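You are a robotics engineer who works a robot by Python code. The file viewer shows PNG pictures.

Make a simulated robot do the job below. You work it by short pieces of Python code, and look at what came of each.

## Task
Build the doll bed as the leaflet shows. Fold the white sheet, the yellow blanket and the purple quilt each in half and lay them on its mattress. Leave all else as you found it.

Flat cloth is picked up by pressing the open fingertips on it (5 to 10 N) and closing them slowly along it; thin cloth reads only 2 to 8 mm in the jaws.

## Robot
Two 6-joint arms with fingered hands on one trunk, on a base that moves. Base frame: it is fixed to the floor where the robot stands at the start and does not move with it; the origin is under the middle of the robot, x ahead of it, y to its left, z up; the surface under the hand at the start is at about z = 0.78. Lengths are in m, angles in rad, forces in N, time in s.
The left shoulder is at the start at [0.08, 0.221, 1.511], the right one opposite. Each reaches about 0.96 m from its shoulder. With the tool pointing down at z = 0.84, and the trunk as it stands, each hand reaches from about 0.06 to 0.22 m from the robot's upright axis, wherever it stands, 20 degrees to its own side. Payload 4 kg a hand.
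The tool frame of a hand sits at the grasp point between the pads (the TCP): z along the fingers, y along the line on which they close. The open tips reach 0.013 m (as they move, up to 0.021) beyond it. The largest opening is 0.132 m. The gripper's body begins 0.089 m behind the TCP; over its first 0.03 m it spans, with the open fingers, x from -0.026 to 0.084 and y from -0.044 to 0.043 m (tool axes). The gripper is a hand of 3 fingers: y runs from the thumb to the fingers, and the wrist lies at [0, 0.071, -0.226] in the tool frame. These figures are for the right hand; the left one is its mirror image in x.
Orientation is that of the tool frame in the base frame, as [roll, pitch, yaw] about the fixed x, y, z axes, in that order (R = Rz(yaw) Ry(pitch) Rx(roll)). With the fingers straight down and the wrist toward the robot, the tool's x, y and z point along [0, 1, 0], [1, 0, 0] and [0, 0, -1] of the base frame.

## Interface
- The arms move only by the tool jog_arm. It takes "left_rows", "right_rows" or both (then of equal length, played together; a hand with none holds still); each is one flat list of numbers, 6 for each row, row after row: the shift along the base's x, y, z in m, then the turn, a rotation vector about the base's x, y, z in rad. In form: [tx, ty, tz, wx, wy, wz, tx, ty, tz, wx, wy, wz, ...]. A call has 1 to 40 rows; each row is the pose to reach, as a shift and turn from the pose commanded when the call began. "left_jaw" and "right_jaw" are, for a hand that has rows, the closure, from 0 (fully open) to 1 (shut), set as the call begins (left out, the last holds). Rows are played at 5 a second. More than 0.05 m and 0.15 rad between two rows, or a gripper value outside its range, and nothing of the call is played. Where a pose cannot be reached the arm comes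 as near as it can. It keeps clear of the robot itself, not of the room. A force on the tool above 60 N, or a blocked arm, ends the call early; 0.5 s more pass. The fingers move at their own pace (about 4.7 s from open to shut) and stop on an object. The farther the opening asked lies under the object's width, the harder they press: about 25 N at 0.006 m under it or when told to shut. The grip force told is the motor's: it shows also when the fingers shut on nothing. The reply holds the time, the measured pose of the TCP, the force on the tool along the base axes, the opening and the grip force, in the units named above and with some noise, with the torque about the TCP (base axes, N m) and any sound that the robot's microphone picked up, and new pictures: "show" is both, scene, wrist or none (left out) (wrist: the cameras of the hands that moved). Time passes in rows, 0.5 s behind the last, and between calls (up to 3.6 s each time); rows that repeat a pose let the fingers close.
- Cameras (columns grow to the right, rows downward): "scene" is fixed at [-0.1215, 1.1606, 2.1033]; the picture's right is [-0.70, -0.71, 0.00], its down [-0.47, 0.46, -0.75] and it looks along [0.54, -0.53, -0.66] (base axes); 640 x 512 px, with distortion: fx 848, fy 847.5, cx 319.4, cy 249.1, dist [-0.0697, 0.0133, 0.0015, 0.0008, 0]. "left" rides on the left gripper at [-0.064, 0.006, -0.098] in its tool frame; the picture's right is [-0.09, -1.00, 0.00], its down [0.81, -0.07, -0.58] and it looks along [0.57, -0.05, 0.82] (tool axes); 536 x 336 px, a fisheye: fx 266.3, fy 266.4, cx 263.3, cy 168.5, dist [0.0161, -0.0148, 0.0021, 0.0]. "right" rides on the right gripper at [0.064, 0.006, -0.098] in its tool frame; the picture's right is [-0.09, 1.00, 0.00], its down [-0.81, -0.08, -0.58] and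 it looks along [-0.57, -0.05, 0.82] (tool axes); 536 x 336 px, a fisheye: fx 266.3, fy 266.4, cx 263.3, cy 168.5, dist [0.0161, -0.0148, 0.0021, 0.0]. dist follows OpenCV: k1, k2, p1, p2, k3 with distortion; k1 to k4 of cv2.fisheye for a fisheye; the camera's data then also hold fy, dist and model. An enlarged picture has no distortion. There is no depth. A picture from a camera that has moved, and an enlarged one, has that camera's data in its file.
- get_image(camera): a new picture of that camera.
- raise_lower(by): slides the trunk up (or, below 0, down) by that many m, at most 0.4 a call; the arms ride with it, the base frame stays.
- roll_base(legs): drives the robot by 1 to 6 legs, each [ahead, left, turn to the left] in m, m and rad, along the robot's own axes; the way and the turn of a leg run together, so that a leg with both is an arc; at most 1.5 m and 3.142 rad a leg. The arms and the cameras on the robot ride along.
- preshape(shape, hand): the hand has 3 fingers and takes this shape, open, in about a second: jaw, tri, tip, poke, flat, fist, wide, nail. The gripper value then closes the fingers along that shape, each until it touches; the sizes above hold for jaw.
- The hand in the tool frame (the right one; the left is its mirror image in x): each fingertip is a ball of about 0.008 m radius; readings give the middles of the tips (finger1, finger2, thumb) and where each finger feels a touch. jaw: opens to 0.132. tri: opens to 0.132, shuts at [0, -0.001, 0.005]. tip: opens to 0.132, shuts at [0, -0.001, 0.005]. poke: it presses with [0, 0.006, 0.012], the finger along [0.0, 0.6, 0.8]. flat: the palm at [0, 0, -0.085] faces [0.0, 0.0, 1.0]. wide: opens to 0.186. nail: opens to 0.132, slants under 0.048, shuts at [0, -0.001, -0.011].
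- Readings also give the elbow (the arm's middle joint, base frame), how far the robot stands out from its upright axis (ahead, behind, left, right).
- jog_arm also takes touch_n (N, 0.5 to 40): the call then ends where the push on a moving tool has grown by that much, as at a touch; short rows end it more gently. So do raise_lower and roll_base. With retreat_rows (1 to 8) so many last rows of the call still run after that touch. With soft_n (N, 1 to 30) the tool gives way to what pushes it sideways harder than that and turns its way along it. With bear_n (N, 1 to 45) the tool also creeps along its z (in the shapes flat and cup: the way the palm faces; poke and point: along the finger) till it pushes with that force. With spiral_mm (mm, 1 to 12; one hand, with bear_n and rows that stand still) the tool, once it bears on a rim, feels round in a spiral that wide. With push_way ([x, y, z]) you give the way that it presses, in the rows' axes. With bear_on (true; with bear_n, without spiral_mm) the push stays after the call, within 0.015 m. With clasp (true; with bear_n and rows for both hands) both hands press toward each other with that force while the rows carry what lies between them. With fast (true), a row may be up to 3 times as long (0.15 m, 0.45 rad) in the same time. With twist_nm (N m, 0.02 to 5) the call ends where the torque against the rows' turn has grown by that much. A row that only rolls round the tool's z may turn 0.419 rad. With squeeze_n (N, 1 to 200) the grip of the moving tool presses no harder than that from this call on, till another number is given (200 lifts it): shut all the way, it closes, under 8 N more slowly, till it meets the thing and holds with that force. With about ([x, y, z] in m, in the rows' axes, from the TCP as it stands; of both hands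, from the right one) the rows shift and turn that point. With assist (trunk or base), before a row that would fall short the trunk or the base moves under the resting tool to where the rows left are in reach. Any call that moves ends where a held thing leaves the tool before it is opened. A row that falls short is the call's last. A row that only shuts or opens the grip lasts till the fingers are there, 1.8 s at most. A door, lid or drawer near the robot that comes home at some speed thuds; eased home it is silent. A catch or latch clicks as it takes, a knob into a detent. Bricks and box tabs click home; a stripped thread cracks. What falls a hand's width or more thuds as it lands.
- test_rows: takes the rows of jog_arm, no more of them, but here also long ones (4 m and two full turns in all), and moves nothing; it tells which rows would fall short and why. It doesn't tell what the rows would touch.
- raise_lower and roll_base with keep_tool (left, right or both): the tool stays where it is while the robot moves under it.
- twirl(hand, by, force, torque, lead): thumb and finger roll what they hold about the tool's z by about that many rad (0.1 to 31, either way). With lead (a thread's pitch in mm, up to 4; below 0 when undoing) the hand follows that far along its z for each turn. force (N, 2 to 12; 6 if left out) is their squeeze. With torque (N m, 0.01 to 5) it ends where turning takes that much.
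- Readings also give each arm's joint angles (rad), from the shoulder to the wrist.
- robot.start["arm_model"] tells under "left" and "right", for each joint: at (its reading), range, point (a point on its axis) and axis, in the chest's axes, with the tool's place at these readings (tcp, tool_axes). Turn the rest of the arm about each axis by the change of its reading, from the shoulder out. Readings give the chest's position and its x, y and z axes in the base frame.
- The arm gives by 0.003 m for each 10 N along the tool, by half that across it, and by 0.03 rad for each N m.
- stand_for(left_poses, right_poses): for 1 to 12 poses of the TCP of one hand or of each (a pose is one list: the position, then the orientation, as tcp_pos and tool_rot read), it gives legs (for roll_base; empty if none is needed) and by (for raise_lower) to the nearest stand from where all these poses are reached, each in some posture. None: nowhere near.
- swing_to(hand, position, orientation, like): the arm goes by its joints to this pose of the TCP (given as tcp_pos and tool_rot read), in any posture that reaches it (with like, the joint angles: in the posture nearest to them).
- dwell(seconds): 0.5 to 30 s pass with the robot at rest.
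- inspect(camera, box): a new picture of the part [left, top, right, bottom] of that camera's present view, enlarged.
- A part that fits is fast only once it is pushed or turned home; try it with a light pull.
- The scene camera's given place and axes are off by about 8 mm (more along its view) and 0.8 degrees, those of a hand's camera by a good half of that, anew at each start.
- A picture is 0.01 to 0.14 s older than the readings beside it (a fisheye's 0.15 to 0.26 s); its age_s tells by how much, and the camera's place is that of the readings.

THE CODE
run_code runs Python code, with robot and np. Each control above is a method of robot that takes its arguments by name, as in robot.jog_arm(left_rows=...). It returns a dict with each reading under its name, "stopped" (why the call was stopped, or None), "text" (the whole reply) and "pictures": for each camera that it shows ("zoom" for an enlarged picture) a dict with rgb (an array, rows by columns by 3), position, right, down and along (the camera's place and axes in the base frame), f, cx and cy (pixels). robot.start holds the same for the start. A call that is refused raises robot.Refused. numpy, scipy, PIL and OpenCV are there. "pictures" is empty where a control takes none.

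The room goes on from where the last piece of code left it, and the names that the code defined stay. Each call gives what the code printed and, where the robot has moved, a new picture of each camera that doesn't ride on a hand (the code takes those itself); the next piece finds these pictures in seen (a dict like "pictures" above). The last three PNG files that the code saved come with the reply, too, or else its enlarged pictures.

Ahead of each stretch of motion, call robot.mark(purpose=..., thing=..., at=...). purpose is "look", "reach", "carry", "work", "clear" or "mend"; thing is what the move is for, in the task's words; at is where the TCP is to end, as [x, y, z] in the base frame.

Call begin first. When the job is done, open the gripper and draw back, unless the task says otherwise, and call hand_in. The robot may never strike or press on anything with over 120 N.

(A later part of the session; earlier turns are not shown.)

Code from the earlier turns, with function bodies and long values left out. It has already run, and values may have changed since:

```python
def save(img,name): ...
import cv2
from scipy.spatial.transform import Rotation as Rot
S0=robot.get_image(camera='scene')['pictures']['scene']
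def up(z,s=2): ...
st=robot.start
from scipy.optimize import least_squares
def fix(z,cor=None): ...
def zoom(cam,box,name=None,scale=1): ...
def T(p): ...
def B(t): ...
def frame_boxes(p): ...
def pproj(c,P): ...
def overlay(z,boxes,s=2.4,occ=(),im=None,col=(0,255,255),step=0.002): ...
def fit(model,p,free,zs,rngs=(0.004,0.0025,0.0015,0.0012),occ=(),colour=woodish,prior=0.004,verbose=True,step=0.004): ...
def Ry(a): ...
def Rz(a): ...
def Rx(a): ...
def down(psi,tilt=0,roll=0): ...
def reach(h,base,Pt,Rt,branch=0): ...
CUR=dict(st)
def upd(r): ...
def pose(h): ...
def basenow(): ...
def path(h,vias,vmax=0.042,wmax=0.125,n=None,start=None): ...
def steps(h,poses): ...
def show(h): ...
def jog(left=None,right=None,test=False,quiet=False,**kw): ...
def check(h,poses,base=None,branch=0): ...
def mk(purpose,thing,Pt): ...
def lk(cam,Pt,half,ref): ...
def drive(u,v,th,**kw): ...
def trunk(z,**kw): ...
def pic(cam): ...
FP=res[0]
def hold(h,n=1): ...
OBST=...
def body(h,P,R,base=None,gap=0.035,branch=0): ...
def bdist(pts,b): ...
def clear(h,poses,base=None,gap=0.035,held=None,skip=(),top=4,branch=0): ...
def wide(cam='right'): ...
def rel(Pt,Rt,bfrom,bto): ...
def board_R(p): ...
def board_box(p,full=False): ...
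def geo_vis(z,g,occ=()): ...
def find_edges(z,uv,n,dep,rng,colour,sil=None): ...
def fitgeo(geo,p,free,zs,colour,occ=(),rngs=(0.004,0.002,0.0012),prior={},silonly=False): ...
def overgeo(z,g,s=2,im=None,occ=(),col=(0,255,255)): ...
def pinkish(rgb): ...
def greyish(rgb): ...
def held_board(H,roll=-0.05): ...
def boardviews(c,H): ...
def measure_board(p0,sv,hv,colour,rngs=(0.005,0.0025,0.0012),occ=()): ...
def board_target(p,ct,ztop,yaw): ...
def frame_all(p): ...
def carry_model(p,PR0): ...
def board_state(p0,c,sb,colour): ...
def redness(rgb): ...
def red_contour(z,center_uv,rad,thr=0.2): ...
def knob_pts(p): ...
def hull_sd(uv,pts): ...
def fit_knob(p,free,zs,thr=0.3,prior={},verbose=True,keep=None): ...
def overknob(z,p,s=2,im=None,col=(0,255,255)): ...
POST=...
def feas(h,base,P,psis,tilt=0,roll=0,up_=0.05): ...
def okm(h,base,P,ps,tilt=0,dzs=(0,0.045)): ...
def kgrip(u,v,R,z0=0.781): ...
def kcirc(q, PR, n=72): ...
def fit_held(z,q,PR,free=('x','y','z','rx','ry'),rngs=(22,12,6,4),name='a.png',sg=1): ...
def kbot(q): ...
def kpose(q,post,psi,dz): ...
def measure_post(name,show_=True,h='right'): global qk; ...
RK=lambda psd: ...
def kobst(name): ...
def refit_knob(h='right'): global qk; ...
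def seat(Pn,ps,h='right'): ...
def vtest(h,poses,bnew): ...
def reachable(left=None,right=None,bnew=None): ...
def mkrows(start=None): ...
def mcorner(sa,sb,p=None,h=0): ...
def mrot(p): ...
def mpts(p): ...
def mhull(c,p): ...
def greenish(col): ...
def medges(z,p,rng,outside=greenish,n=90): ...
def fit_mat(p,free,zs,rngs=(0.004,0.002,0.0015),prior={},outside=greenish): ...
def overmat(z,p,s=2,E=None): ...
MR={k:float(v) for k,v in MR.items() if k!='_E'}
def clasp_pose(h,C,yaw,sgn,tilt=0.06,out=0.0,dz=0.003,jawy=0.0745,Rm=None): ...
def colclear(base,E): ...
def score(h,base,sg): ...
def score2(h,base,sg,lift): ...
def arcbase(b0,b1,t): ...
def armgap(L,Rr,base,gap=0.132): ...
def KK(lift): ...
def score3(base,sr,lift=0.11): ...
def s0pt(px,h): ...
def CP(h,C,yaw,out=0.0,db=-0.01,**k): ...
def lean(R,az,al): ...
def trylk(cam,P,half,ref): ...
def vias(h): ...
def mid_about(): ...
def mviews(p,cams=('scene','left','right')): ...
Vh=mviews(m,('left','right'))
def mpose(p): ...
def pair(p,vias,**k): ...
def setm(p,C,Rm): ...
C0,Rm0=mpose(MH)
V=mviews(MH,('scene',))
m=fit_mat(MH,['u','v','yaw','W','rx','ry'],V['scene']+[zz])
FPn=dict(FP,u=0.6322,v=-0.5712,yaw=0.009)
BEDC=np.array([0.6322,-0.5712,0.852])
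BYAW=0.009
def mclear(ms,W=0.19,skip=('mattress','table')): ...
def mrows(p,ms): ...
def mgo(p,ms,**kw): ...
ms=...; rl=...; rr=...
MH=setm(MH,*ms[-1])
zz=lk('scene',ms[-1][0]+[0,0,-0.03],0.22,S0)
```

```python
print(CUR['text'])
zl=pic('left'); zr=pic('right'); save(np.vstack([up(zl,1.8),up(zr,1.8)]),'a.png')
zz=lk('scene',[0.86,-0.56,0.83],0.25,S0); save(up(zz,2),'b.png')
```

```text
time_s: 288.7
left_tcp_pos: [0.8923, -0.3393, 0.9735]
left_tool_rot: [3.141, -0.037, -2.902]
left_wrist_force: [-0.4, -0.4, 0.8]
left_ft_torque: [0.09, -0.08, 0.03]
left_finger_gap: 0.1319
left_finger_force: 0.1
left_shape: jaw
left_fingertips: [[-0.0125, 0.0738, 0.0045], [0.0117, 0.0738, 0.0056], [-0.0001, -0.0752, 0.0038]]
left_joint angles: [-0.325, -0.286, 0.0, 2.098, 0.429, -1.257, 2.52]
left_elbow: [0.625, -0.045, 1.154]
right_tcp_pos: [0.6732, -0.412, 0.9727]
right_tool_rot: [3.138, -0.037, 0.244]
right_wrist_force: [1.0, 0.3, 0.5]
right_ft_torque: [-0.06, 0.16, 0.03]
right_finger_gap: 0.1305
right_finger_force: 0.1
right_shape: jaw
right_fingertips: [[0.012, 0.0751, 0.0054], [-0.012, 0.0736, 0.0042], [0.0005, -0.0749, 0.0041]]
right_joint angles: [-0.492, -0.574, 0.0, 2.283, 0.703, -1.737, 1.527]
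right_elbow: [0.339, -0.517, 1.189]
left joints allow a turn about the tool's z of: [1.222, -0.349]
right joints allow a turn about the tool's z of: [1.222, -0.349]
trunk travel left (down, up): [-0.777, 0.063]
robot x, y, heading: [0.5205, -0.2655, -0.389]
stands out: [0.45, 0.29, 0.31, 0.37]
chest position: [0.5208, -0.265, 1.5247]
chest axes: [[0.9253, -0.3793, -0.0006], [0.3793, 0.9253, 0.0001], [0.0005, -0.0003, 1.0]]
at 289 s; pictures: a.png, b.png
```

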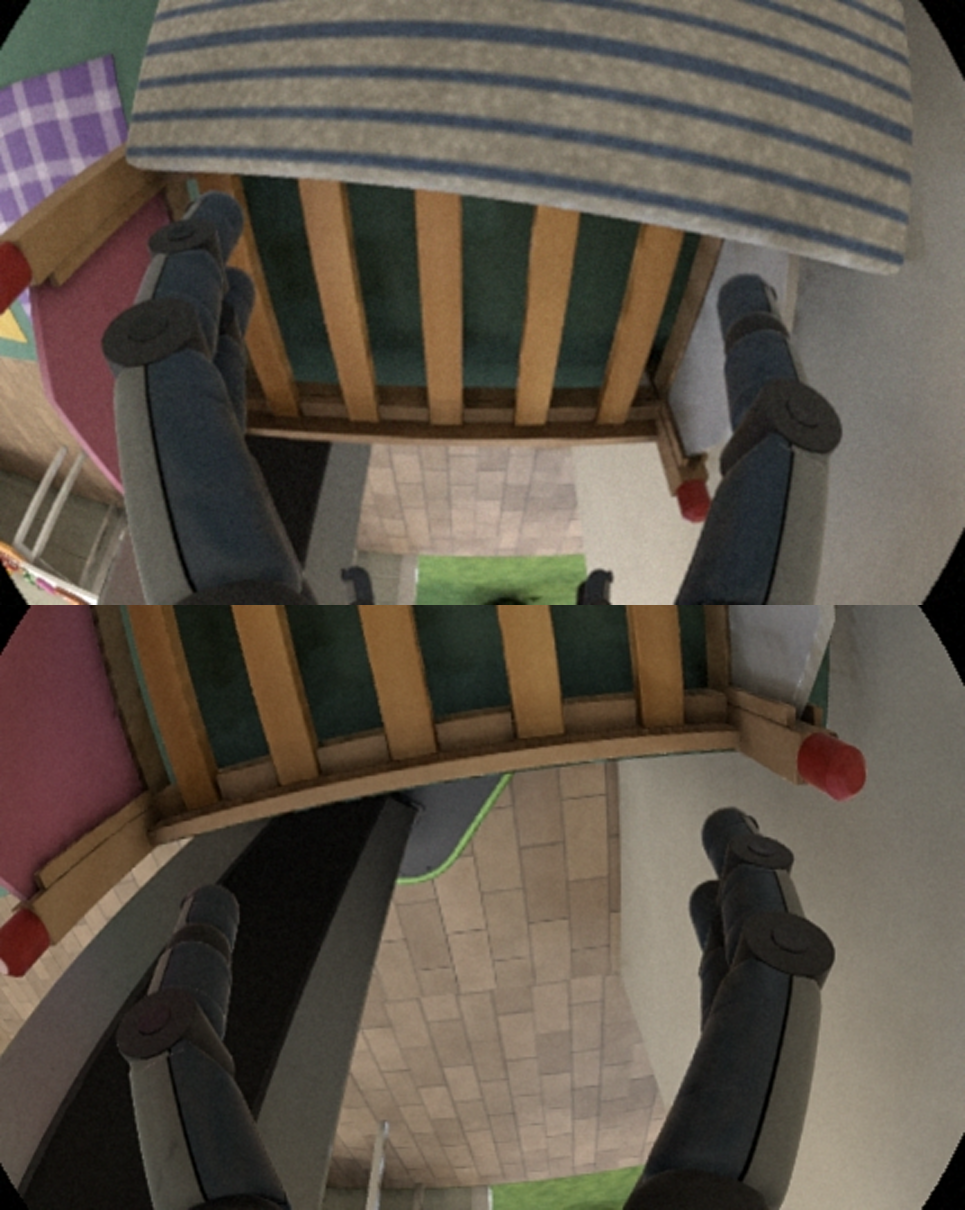

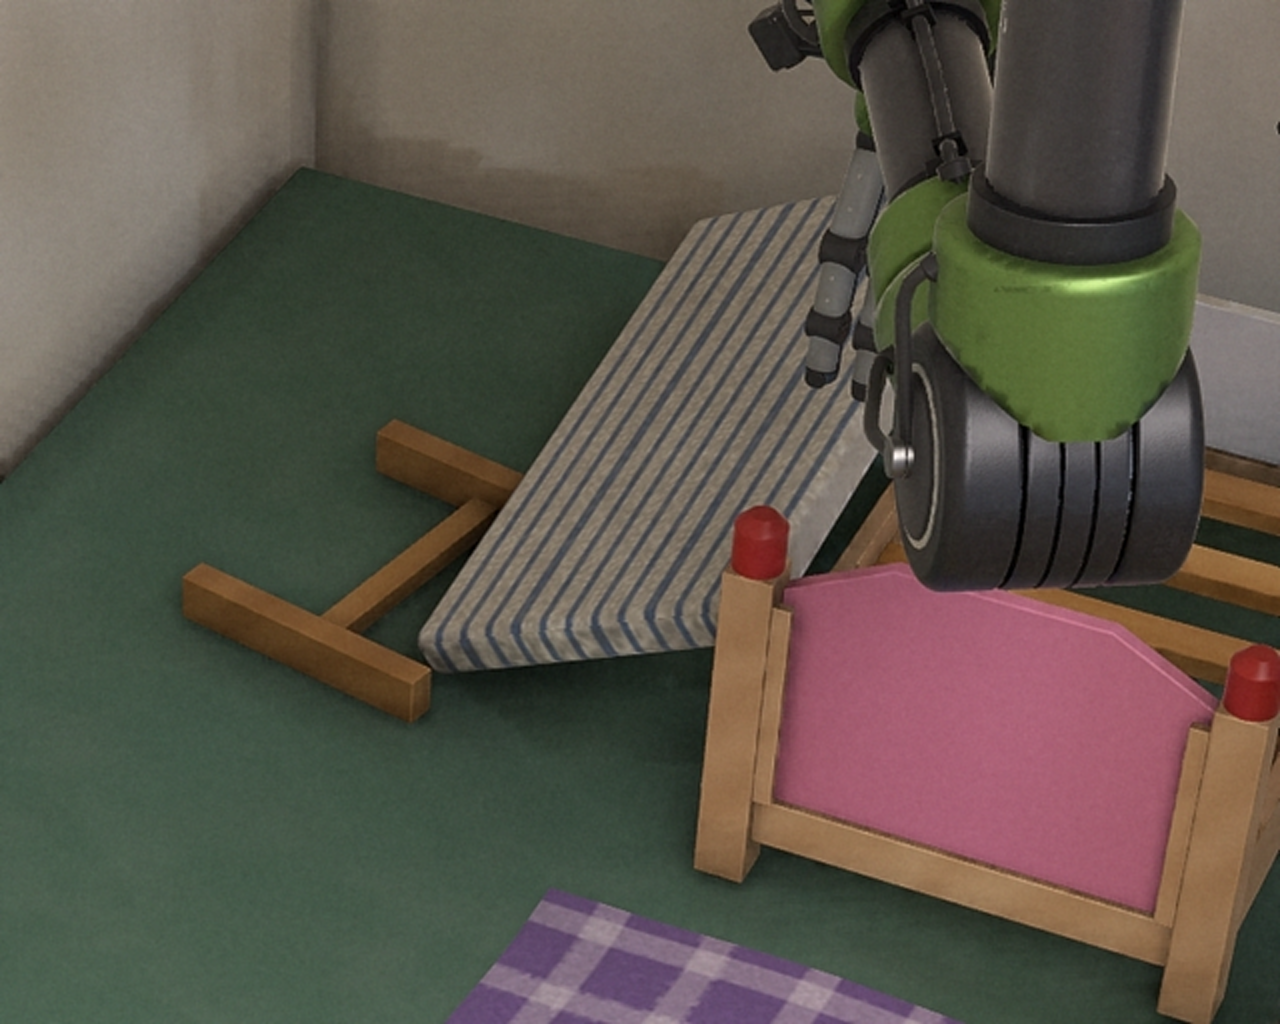

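```python
def proj_any(z,P):
    c=fix(z); Q=(np.atleast_2d(P)-c['position'])@np.array([c['right'],c['down'],c['along']]).T
    if c.get('model')=='fisheye' or (c.get('dist') is not None and len(c['dist'])==4 and np.any(c['dist'])):
        r=np.hypot(Q[:,0],Q[:,1]); th=np.arctan2(r,Q[:,2]); k=c['dist']; td=th*(1+k[0]*th**2+k[1]*th**4+k[2]*th**6+k[3]*th**8)
        return np.c_[Q[:,0]/r*td*c['f']+c['cx'],Q[:,1]/r*td*c['fy']+c['cy']]
    return pproj(c,np.atleast_2d(P))[0]
obs=[(zz,2,(424,636),(1,1)),(zz,2,(698,220),(1,-1)),(zl,1.8,(129,161),(-1,1)),(zl,1.8,(901,269),(-1,-1))]
def f(x):
    p=dict(MR,u=x[0],v=x[1],z=x[2],yaw=x[3],ry=x[4],rx=x[5]); C,Rm=mpose(p)
    return np.concatenate([proj_any(z,B(C+Rm@[a*0.098,b*0.163,0.009]))[0]-((np.array(px)+0.5)/s-0.5) for z,s,px,(a,b) in obs])
s=least_squares(f,[0.84,-0.59,0.87,0,0.5,-0.1]); print(np.round(s.x,4),np.round(s.fun,1))
MF=dict(MR,**dict(zip(('u','v','z','yaw','ry','rx'),s.x)))
V=mviews(MF,('scene','left')); print({k:len(v) for k,v in V.items()})
zlw=zoom('left',[40,0,500,200])
anyout=lambda col: True
MF=fit_mat(MF,['u','v','z','yaw','ry','rx','W'],V['scene']+V['left']+[zz,zlw],rngs=(0.005,0.003,0.002),outside=anyout)
save(overmat(zz,MF,2,MF['_E'][-2]),'a.png'); save(overmat(zlw,MF,2,MF['_E'][-1]),'b.png')
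C,Rm=mpose(MF)
for a,b_ in ((1,1),(1,-1),(-1,1),(-1,-1)): print(a,b_,'bottom',np.round(C+Rm@[a*0.1,b_*0.165,-0.0125],3),'top',np.round(C+Rm@[a*0.1,b_*0.165,0.0125],3))
```

```text
[ 0.836  -0.6068  0.8702 -0.1326  0.5047 -0.2096] [-3.8  0.5  0.5  1.7  1.6  1.3  1.6  1.4]
{'scene': 4, 'left': 2}
n [68, 49, 69, 4, 58, 42, 76, 90] med 0.34 {'u': 0.835, 'v': -0.6012, 'z': 0.8709, 'yaw': -0.1367, 'ry': 0.4985, 'rx': -0.2228, 'W': 0.1973}
1 1 bottom [ 0.921 -0.453  0.78 ] top [ 0.933 -0.449  0.802]
1 -1 bottom [ 0.911 -0.777  0.844] top [ 0.924 -0.773  0.866]
-1 1 bottom [ 0.747 -0.429  0.876] top [ 0.759 -0.425  0.897]
-1 -1 bottom [ 0.737 -0.753  0.94 ] top [ 0.749 -0.749  0.961]
at 289 s; pictures: a.png, b.png
```

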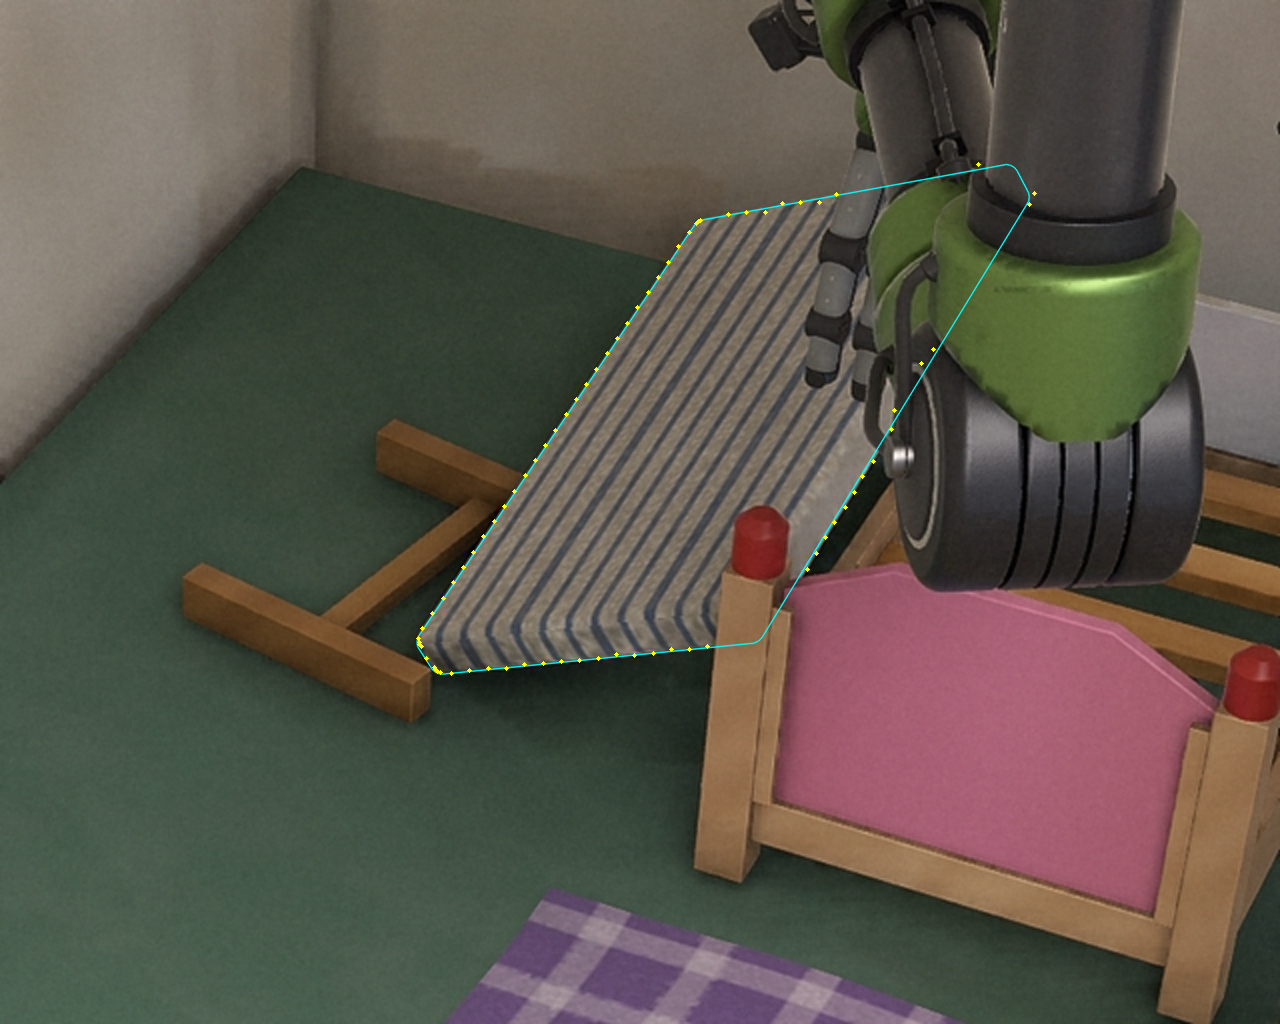

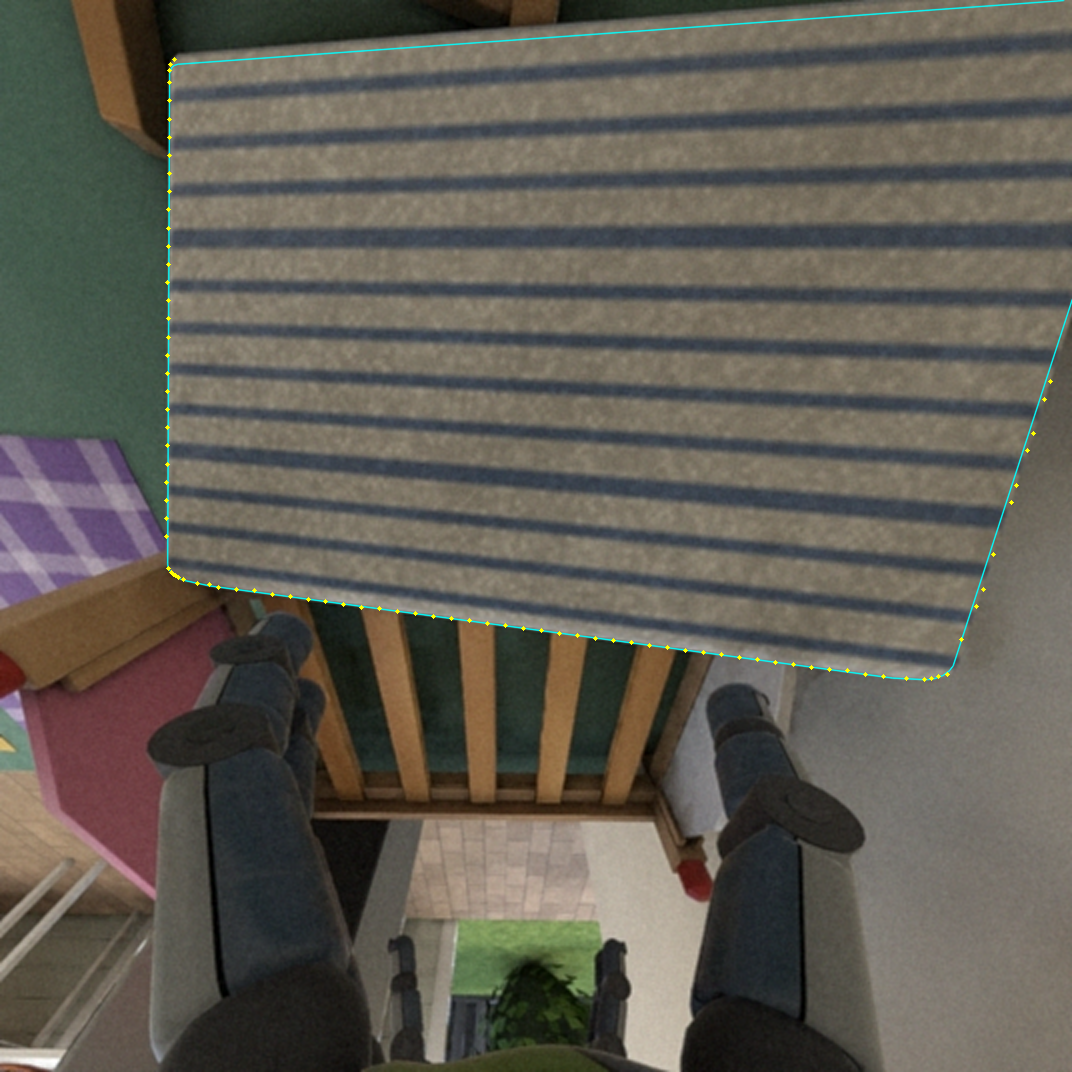

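```python
MF={k:float(v) for k,v in MF.items() if k!='_E'}
zs_=V['scene']+V['left']+[zz,zlw]
MF=fit_mat(dict(MF,W=0.2),['u','v','z','yaw','ry','rx'],zs_,rngs=(0.004,0.002),outside=anyout); MF={k:float(v) for k,v in MF.items() if k!='_E'}
CF,RF=mpose(MF); OBST['mattress']=(CF.copy(),np.array([0.1,0.165,0.0125]),RF.copy())
DEP=0.028
def pinchpose(C,Rm,back=0.0,db=0.0):
    R=Rm@np.array([[0,0,1],[1,0,0],[0,1,0.]])@Rx(-0.07)
    return np.array(C)+Rm@[-0.1+DEP-back,db,0]-R@[0,0,0.0045],R
def bedpose(th,dz=0.0,dv=0.0,far=0.1035):
    Rm=Rz(BYAW)@Ry(th); low=Rm@[0.1-0.0065,0,-0.0125+0.0065]
    C=np.array([BEDC[0],BEDC[1],0.8395])+Rz(BYAW)@[far-0.0065,dv,0.0065+dz]-low
    return C,Rm
for k,n in (('railF',0),('railN',0)): pass
def presspose(th,up_=0.0):
    C,Rm=bedpose(th); R=lean(down(np.radians(90)),0,0.12)
    return C+Rm@[0.068,0,0.0125]+[0,0,0.013+up_],R
for bb in [(0.16,-0.42,0.0),(0.2,-0.42,-0.15),(0.2,-0.40,-0.3),(0.24,-0.40,-0.3),(0.22,-0.45,-0.15)]:
  for zc in (1.525,1.58):
    b=(*bb,zc); o=[]
    for nm,h,pp in (('pick','right',pinchpose(CF,RF)),('hi','right',pinchpose(*bedpose(0.38,0.11))),('bed','right',pinchpose(*bedpose(0.38))),('out','right',pinchpose(*bedpose(0.38),back=0.06)),('press','left',presspose(0.38)),('presshi','left',presspose(0.38,0.15))):
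        r=reach(h,b,*pp); o.append(nm+(' out' if r is None else ' %.2f/%.2f/%.2f'%(r[1],colclear(b,r[2]),r[2][1])))
    print(b,*o,'gap %.3f'%armgap(presspose(0.38),pinchpose(*bedpose(0.38)),b,0.02))
b=(0.2,-0.42,-0.15,1.58)
clear('right',[pinchpose(CF,RF,back=x) for x in (0.07,0.05,0.03,0.015,0)],b,gap=0.05,top=5)
for th in (0.33,0.38,0.43): clear('right',[pinchpose(*bedpose(th),back=x) for x in (0,0.02,0.04,0.06)],b,gap=0.04,top=3,skip=('mattress',))
```

```text
n [66, 48, 72, 5, 59, 45, 78, 99] med 0.74 {'u': 0.836, 'v': -0.6021, 'z': 0.8702, 'yaw': -0.1406, 'ry': 0.512, 'rx': -0.2251}
(0.16, -0.42, 0.0, 1.525) pick 0.92/0.21/-0.63 hi 0.37/0.22/-0.72 bed 0.60/0.21/-0.71 out 0.46/0.27/-0.77 press 0.53/0.30/-0.32 presshi 0.66/0.30/-0.31 gap 0.087
(0.16, -0.42, 0.0, 1.58) pick 0.85/0.22/-0.63 hi 0.55/0.22/-0.72 bed 0.67/0.20/-0.70 out 0.53/0.26/-0.76 press 0.12/0.34/-0.34 presshi 0.79/0.29/-0.31 gap 0.087
(0.2, -0.42, -0.15, 1.525) pick 0.91/0.20/-0.64 hi 0.37/0.26/-0.74 bed 0.60/0.24/-0.73 out 0.47/0.31/-0.79 press 0.88/0.26/-0.29 presshi 0.61/0.26/-0.30 gap 0.087
(0.2, -0.42, -0.15, 1.58) pick 0.87/0.21/-0.64 hi 0.55/0.25/-0.74 bed 0.67/0.23/-0.72 out 0.54/0.29/-0.78 press 0.64/0.27/-0.30 presshi 0.74/0.25/-0.29 gap 0.087
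(0.2, -0.4, -0.3, 1.525) pick 0.94/0.22/-0.62 hi 0.41/0.24/-0.69 bed 0.66/0.23/-0.68 out 0.52/0.28/-0.73 press 0.95/0.25/-0.28 presshi 0.61/0.26/-0.29 gap 0.087
(0.2, -0.4, -0.3, 1.58) pick 0.76/0.23/-0.62 hi 0.58/0.24/-0.69 bed 0.73/0.22/-0.68 out 0.58/0.26/-0.72 press 0.75/0.26/-0.29 presshi 0.74/0.25/-0.28 gap 0.087
(0.24, -0.4, -0.3, 1.525) pick 0.92/0.20/-0.63 hi 0.36/0.28/-0.72 bed 0.57/0.26/-0.71 out 0.43/0.32/-0.77 press 0.87/0.23/-0.27 presshi 0.61/0.23/-0.27 gap 0.087
(0.24, -0.4, -0.3, 1.58) pick 0.89/0.21/-0.63 hi 0.52/0.27/-0.72 bed 0.64/0.24/-0.70 out 0.50/0.31/-0.76 press 0.87/0.23/-0.27 presshi 0.73/0.23/-0.27 gap 0.087
(0.22, -0.45, -0.15, 1.525) pick 0.87/0.20/-0.67 hi 0.37/0.29/-0.81 bed 0.61/0.27/-0.79 out 0.50/0.33/-0.85 press 0.94/0.24/-0.30 presshi 0.57/0.24/-0.31 gap 0.087
(0.22, -0.45, -0.15, 1.58) pick 0.90/0.21/-0.67 hi 0.55/0.28/-0.80 bed 0.67/0.25/-0.77 out 0.56/0.31/-0.83 press 0.80/0.25/-0.31 presshi 0.70/0.24/-0.30 gap 0.087
  clear: [('mattress', 'finger', 0.011, 4), ('railF', 'finger', 0.014, 4), ('mattress', 'cam', 0.058, 4), ('mattress', 'palm', 0.058, 4), ('railF', 'cam', 0.086, 4)]
  clear: [('railN', 'finger', 0.003, 0), ('sidewall', 'elbow', 0.021, 3), ('sidewall', 'upper', 0.034, 3)]
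  clear: [('railN', 'finger', 0.013, 0), ('sidewall', 'elbow', 0.028, 3), ('sidewall', 'upper', 0.041, 3)]
  clear: [('railN', 'finger', 0.024, 0), ('sidewall', 'elbow', 0.036, 3), ('sidewall', 'upper', 0.049, 3)]
at 289 s; pictures: none, as the robot has not moved
```

```python
bP=(0.21,-0.39,-0.3); b0=basenow()
PP=pinchpose(CF,RF)
for t in np.linspace(0,1,5):
    bb=(*arcbase(b0,bP,t),1.58)
    for h in ('left','right'):
        P,R=pose(h); Pq,Rq=rel(P+[0,0,1.58-b0[3]],R,bb,b0); clear(h,[(Pq,Rq)],bb,gap=0.132,top=2)
mk('mend','mattress',PP[0])
trunk(1.58); drive(*bP); show('left'); show('right')
```

```text
clear: [('mattress', 'finger', 0.068, 0), ('postFR', 'finger', 0.107, 0)]
  clear: [('postNR', 'finger', 0.106, 0), ('postNL', 'finger', 0.118, 0)]
  clear: [('postFL', 'finger', 0.076, 0), ('mattress', 'finger', 0.084, 0)]
  clear: [('postNL', 'finger', 0.099, 0), ('head', 'finger', 0.118, 0)]
  clear: [('head', 'finger', 0.056, 0), ('postFL', 'finger', 0.063, 0)]
  clear: [('postNL', 'finger', 0.101, 0), ('head', 'finger', 0.127, 0)]
  clear: [('head', 'finger', 0.045, 0), ('postNL', 'finger', 0.08, 0)]
  clear: [('postNL', 'finger', 0.123, 0), ('head', 'finger', 0.152, 0)]
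  clear: [('postNL', 'finger', 0.046, 0), ('head', 'finger', 0.05, 0)]
  clear: [('sidewall', 'elbow', 0.153, 0), ('postNL', 'finger', 0.157, 0)]
stopped None base [ 0.4115 -0.4063 -0.6962  1.5801]
stopped None base [ 0.2094 -0.3946 -0.2927  1.5801] odo [0.3269, -0.3114, 0.016]
left t=292.1 P [ 0.5923 -0.4341  1.0298] psi 1.9062 roll/tilt [-0.0004  0.035 ] F [-0.4  0.1  0.4] M [-0.   -0.07  0.01] gap 0.1319 grip 0.0
right t=292.1 P [ 0.3813 -0.5276  1.0279] psi -1.2301 roll/tilt [-0.0036  0.037 ] F [0.3 0.  0.6] M [-0.    0.05  0.  ] gap 0.1305 grip 0.1
at 292 s; pictures: scene
```

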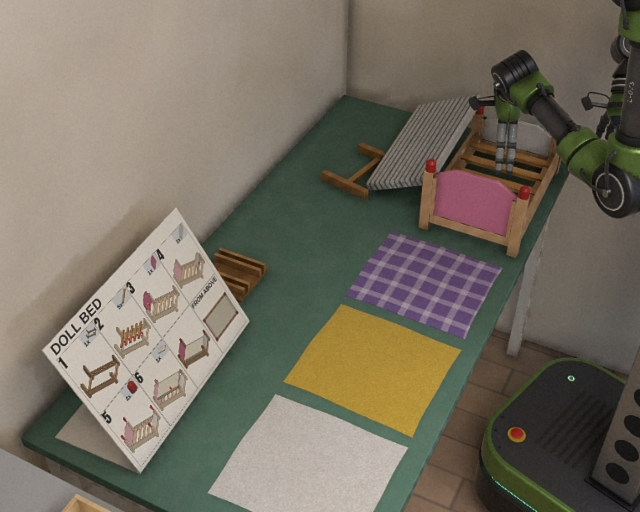

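```python
V=mviews(MF,('scene',)); zz=lk('scene',[0.74,-0.58,0.86],0.27,S0)
m=fit_mat(MF,['u','v','z','yaw','ry','rx'],V['scene']+[zz,zlw],rngs=(0.004,0.002),outside=anyout)
RND=0.0004
ZB=[lk('scene',POST[n]+[0,0,-0.06],0.09,S0) for n in ('FL','NL','NR','FR')]
p=fit(frame_boxes,FPn,['u','v','yaw'],ZB)
save(overmat(zz,m,2),'a.png'); save(np.hstack([cv2.resize(overlay(z,frame_boxes(p),s=1.2),(600,480)) for z in ZB[1:]]),'b.png')
ZC=[lk('scene',[0.663,v,0.782],0.19,S0) for v in (0.35,0.07,-0.21)]
```

```text
n [66, 47, 70, 48, 85, 63] med 0.52 {'u': 0.8352, 'v': -0.6044, 'z': 0.869, 'yaw': -0.1378, 'ry': 0.4987, 'rx': -0.2241}
n [228, 305, 177, 201] med 0.43 {'u': 0.6321, 'v': -0.5711, 'yaw': 0.0096}
at 292 s; pictures: a.png, b.png
```

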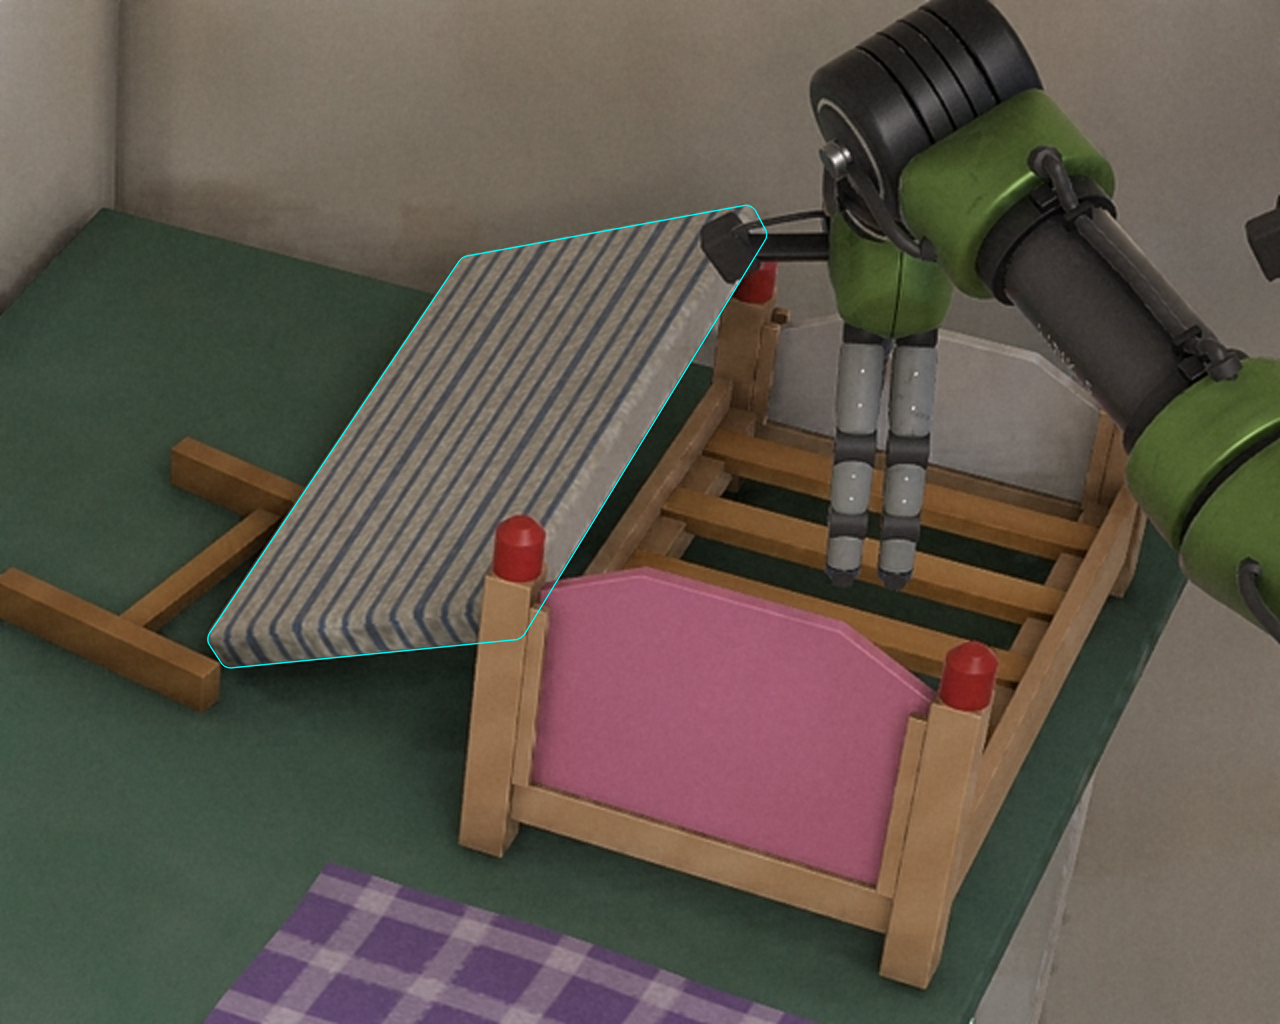

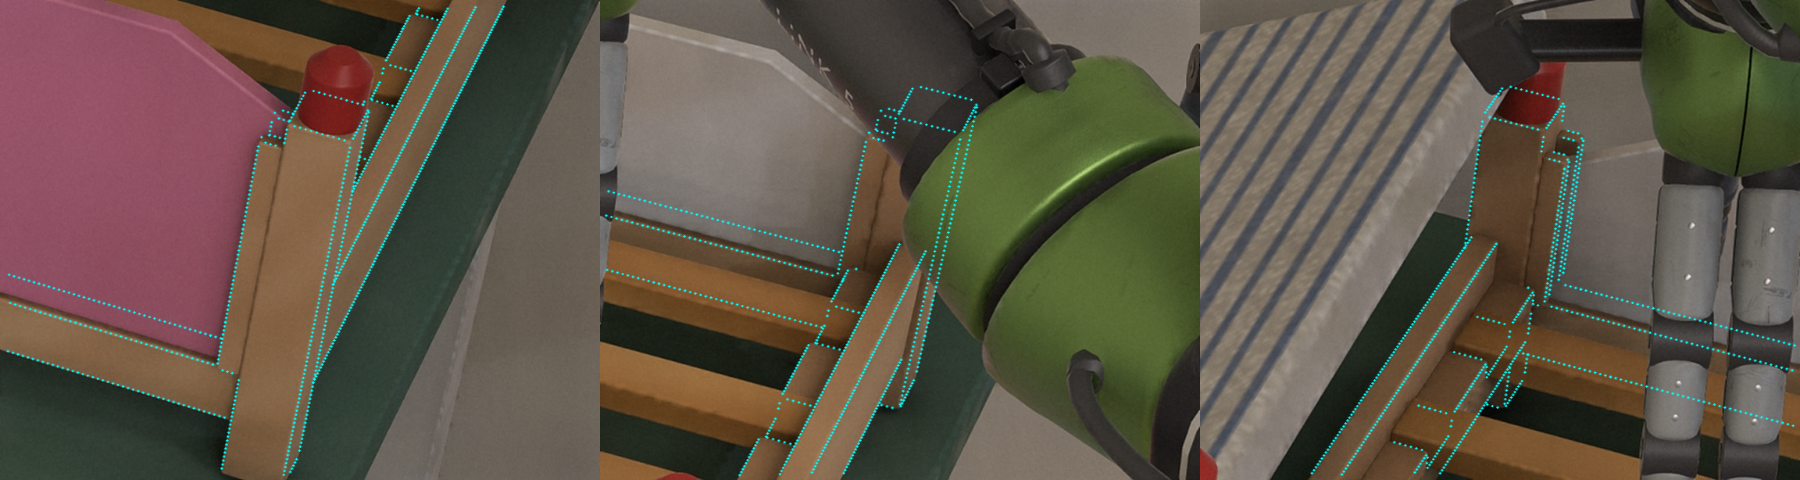

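```python
FPn.update(u=0.6321,v=-0.5711,yaw=0.0095); BEDC=np.array([0.6321,-0.5711,0.852]); BYAW=0.0095
MF.update(u=0.8354,v=-0.603,z=0.8697,yaw=-0.138,ry=0.502,rx=-0.224); CF,RF=mpose(MF); OBST['mattress']=(CF.copy(),np.array([0.1,0.165,0.0125]),RF.copy())
PP=pinchpose(CF,RF); N=20
rr=path('right',[(pinchpose(CF,RF,back=0.13)[0]+[0,0,0.015],PP[1]),pinchpose(CF,RF,back=0.05)],n=N)
rl=path('left',[(np.array([0.70,-0.335,1.035]),lean(down(np.radians(100)),0,0.1))],n=14); rl+=[rl[-1]]*(N-14)
steps('left',rl); steps('right',rr)
ok=check('left',rl) and check('right',rr) and reachable(rl,rr)
clear('left',rl,gap=0.1); clear('right',rr,gap=0.1); clear('right',rr[-4:],gap=0.05); print('gap',min(armgap(a,c,basenow(),0.1) for a,c in zip(rl,rr)))
assert ok
mk('mend','mattress',PP[0])
jog(left=rl,right=rr,right_jaw=0.62,left_jaw=0.85)
zr=pic('right'); zl=pic('left'); save(np.vstack([up(zr,1.8),up(zl,1.8)]),'a.png')
zrw=wide('right'); m=fit_mat(MF,['u','v','z','yaw','ry','rx'],V['scene']+[zz,zrw]+mviews(MF,('left',))['left'],rngs=(0.004,0.002),outside=anyout); save(overmat(zrw,m,2,m['_E'][5]),'b.png')
```

```text
left rows 20 min margin 0.48 min elbow z 1.20
right rows 20 min margin 0.26 min elbow z 1.20
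  clear: [('head', 'finger', 0.048, 0), ('postFL', 'finger', 0.048, 13), ('postNL', 'finger', 0.049, 0), ('mattress', 'finger', 0.139, 13)]
  clear: [('railF', 'finger', 0.035, 19), ('mattress', 'finger', 0.04, 19), ('postNL', 'cam', 0.085, 15), ('head', 'cam', 0.089, 17)]
  clear: [('mattress', 'finger', 0.019, 3), ('railF', 'finger', 0.044, 3), ('head', 'cam', 0.089, 1), ('postNL', 'cam', 0.091, 0)]
gap 0.10932593702520768
left joints allow a turn about the tool's z of: [0.698, -0.873] | right joints allow a turn about the tool's z of: [2.618, -2.967]
left t=297.3 P [ 0.7021 -0.3345  1.0339] psi 1.7454 roll/tilt [ 0.0195 -0.094 ] F [-1.1  0.4 -0.2] M [-0.05 -0.2   0.03] gap 0.0196 grip 0.0
right t=297.3 P [ 0.7275 -0.5874  0.9298] psi 0.3582 roll/tilt [-1.0727 -0.3909] F [-1.3 -1.6  3. ] M [0.12 0.29 0.28] gap 0.05 grip 0.0
n [64, 47, 70, 45, 85, 92, 68, 59, 60] med 0.54 {'u': 0.8354, 'v': -0.6024, 'z': 0.8702, 'yaw': -0.1386, 'ry': 0.5054, 'rx': -0.2237}
at 297 s; pictures: scene, a.png, b.png
```

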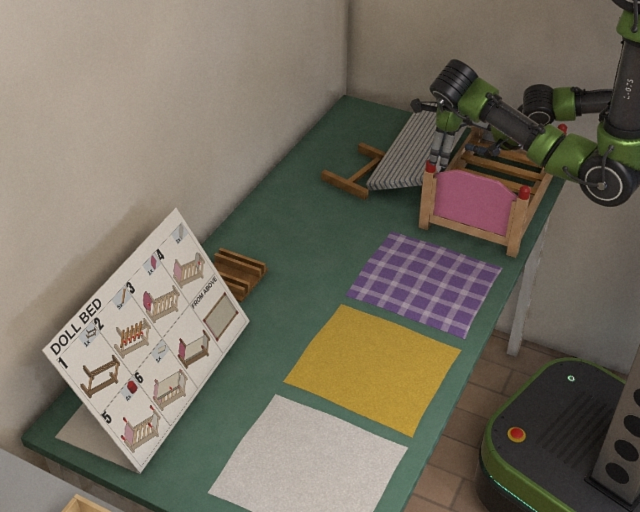

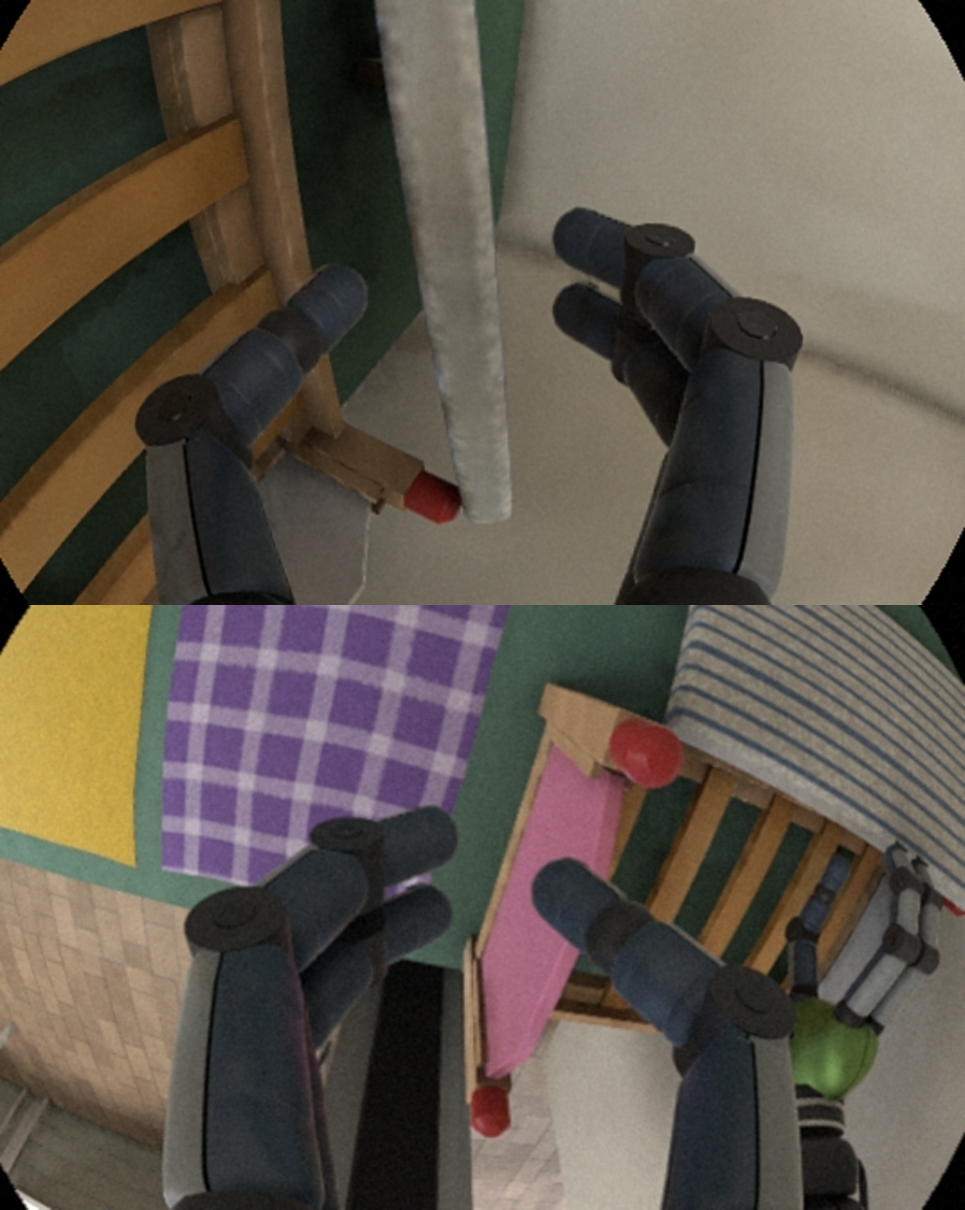

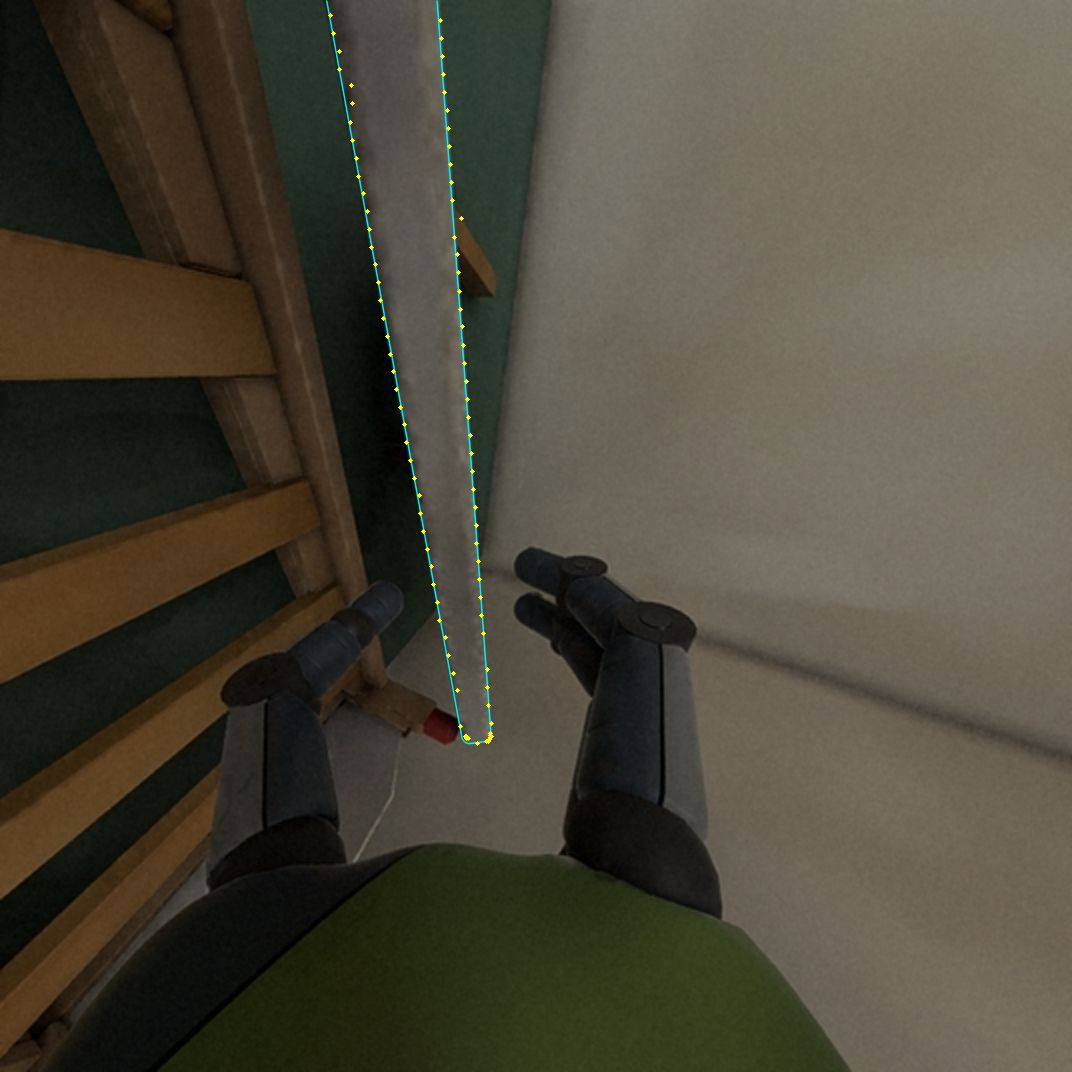

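```python
rr=path('right',[PP],vmax=0.018); assert reachable(right=rr)
jog(right=rr)
r=jog(right=hold('right',1),right_jaw=1.0,squeeze_n=10)
print(r['right_fingertips'])
zr=pic('right'); zl=pic('left'); save(np.vstack([up(zr,1.8),up(zl,1.8)]),'a.png')
```

```text
right joints allow a turn about the tool's z of: [2.618, -2.967]
right t=298.8 P [ 0.7692 -0.5937  0.906 ] psi 0.3679 roll/tilt [-1.0729 -0.3934] F [-1.7 -1.9  1.8] M [0.12 0.08 0.31] gap 0.05 grip 0.2
left_mean force: [-1.08, 0.05, -0.18] | right_mean force: [-0.98, -2.4, 1.89] | right_touch: [[0.0127, 0.0124, 0.0035], [-0.0108, 0.0106, 0.0039], [-0.0005, -0.0107, 0.0043]] | right joints allow a turn about the tool's z of: [2.618, -2.967]
right t=300.7 P [ 0.7693 -0.5937  0.9058] psi 0.3672 roll/tilt [-1.0727 -0.3909] F [-1.6 -1.9  1.9] M [0.13 0.07 0.3 ] gap 0.0203 grip 10.3
[[0.0119, 0.0183, 0.0045], [-0.0121, 0.0179, 0.0054], [-0.001, -0.0183, 0.0041]]
at 301 s; pictures: scene, a.png
```

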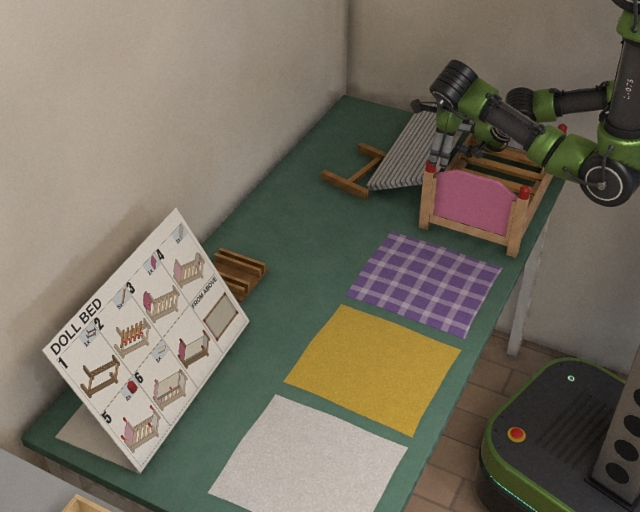

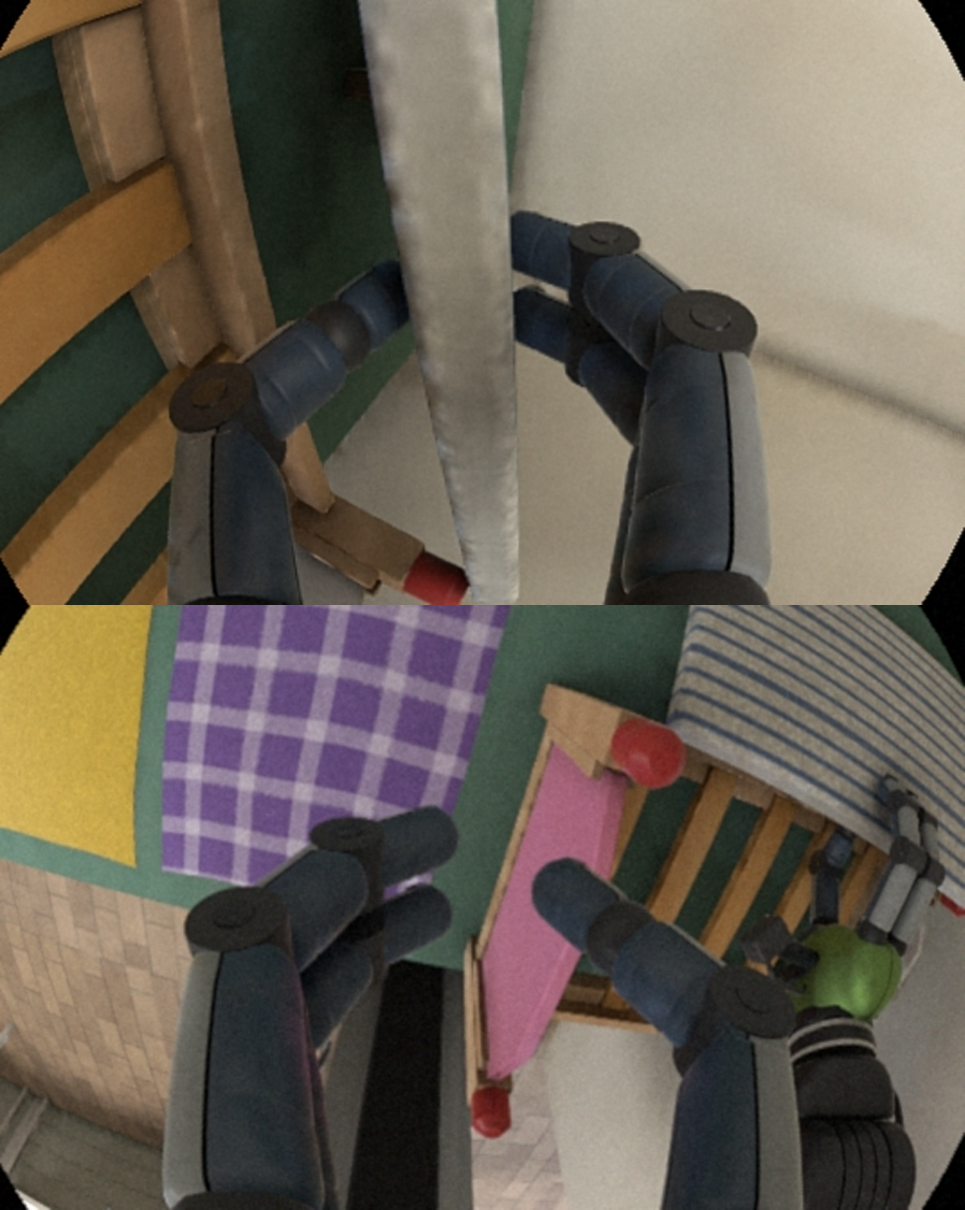

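```python
def held_rows(h,p,vias,**k):
    C0,R0_=mpose(p); P,R=pose(h); L=R0_.T@(P-C0); Rr=R0_.T@R
    return path(h,[(C+Rm@L,Rm@Rr) for C,Rm in vias],**k),L,Rr
def rows2m(rows,L,Rr): return [(P-R@Rr.T@L,R@Rr.T) for P,R in rows]
rr,L_,Rr_=held_rows('right',MF,[(CF+[0.003,0,0.045],RF),(np.array([0.805,-0.588,0.995]),Rz(BYAW-0.02)@Ry(0.28)@Rx(-0.03)),bedpose(0.33,0.115,-0.008)],vmax=0.03,wmax=0.07)
ms=rows2m(rr,L_,Rr_); mclear(ms[2:],W=0.2); clear('right',rr,gap=0.02,skip=('mattress',))
bl=body('left',*pose('left'),None,0.02); print('left hand',min(float((bdist(np.array([x[1] for x in bl]),(C,np.array([0.1,0.165,0.0125]),Rm))-np.array([x[2] for x in bl])).min()) for C,Rm in ms),'gap',min(armgap(pose('left'),c,basenow(),0.02) for c in rr))
assert check('right',rr) and reachable(right=rr)
mk('carry','mattress',pinchpose(*bedpose(0.36))[0])
jog(right=rr,right_jaw=1.0,squeeze_n=16)
P,R=pose('right'); MH=setm(MF,*rows2m([(P,R)],L_,Rr_)[0])
zr=pic('right'); zl=pic('left'); save(np.vstack([up(zr,1.8),up(zl,1.8)]),'a.png')
zz=lk('scene',mpose(MH)[0]-[0,0,0.04],0.24,S0); save(overmat(zz,MH,2),'b.png')
```

```text
mattress clear [('postFL', (0.01, 10)), ('head', (0.018, 11)), ('postFR', (0.022, 11)), ('postNL', (0.043, 11))]
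  clear: [('railF', 'finger', 0.029, 0), ('railF', 'cam', 0.09, 0), ('railF', 'palm', 0.097, 0), ('head', 'cam', 0.097, 0)]
left hand 0.049732981470284175 gap 0.11930051990857005
right rows 14 min margin 0.56 min elbow z 1.20
right_touch: [[0.0115, 0.0115, 0.0028], [-0.0104, 0.0103, 0.0036], [-0.0001, -0.0096, 0.0042]] | right joints allow a turn about the tool's z of: [2.618, -3.142]
right t=304.2 P [ 0.5707 -0.5801  1.0215] psi 0.0063 roll/tilt [-1.3086  0.0033] F [-0.2 -1.7  1.8] M [0.02 0.4  0.28] gap 0.0199 grip 16.5
at 304 s; pictures: scene, a.png, b.png
```

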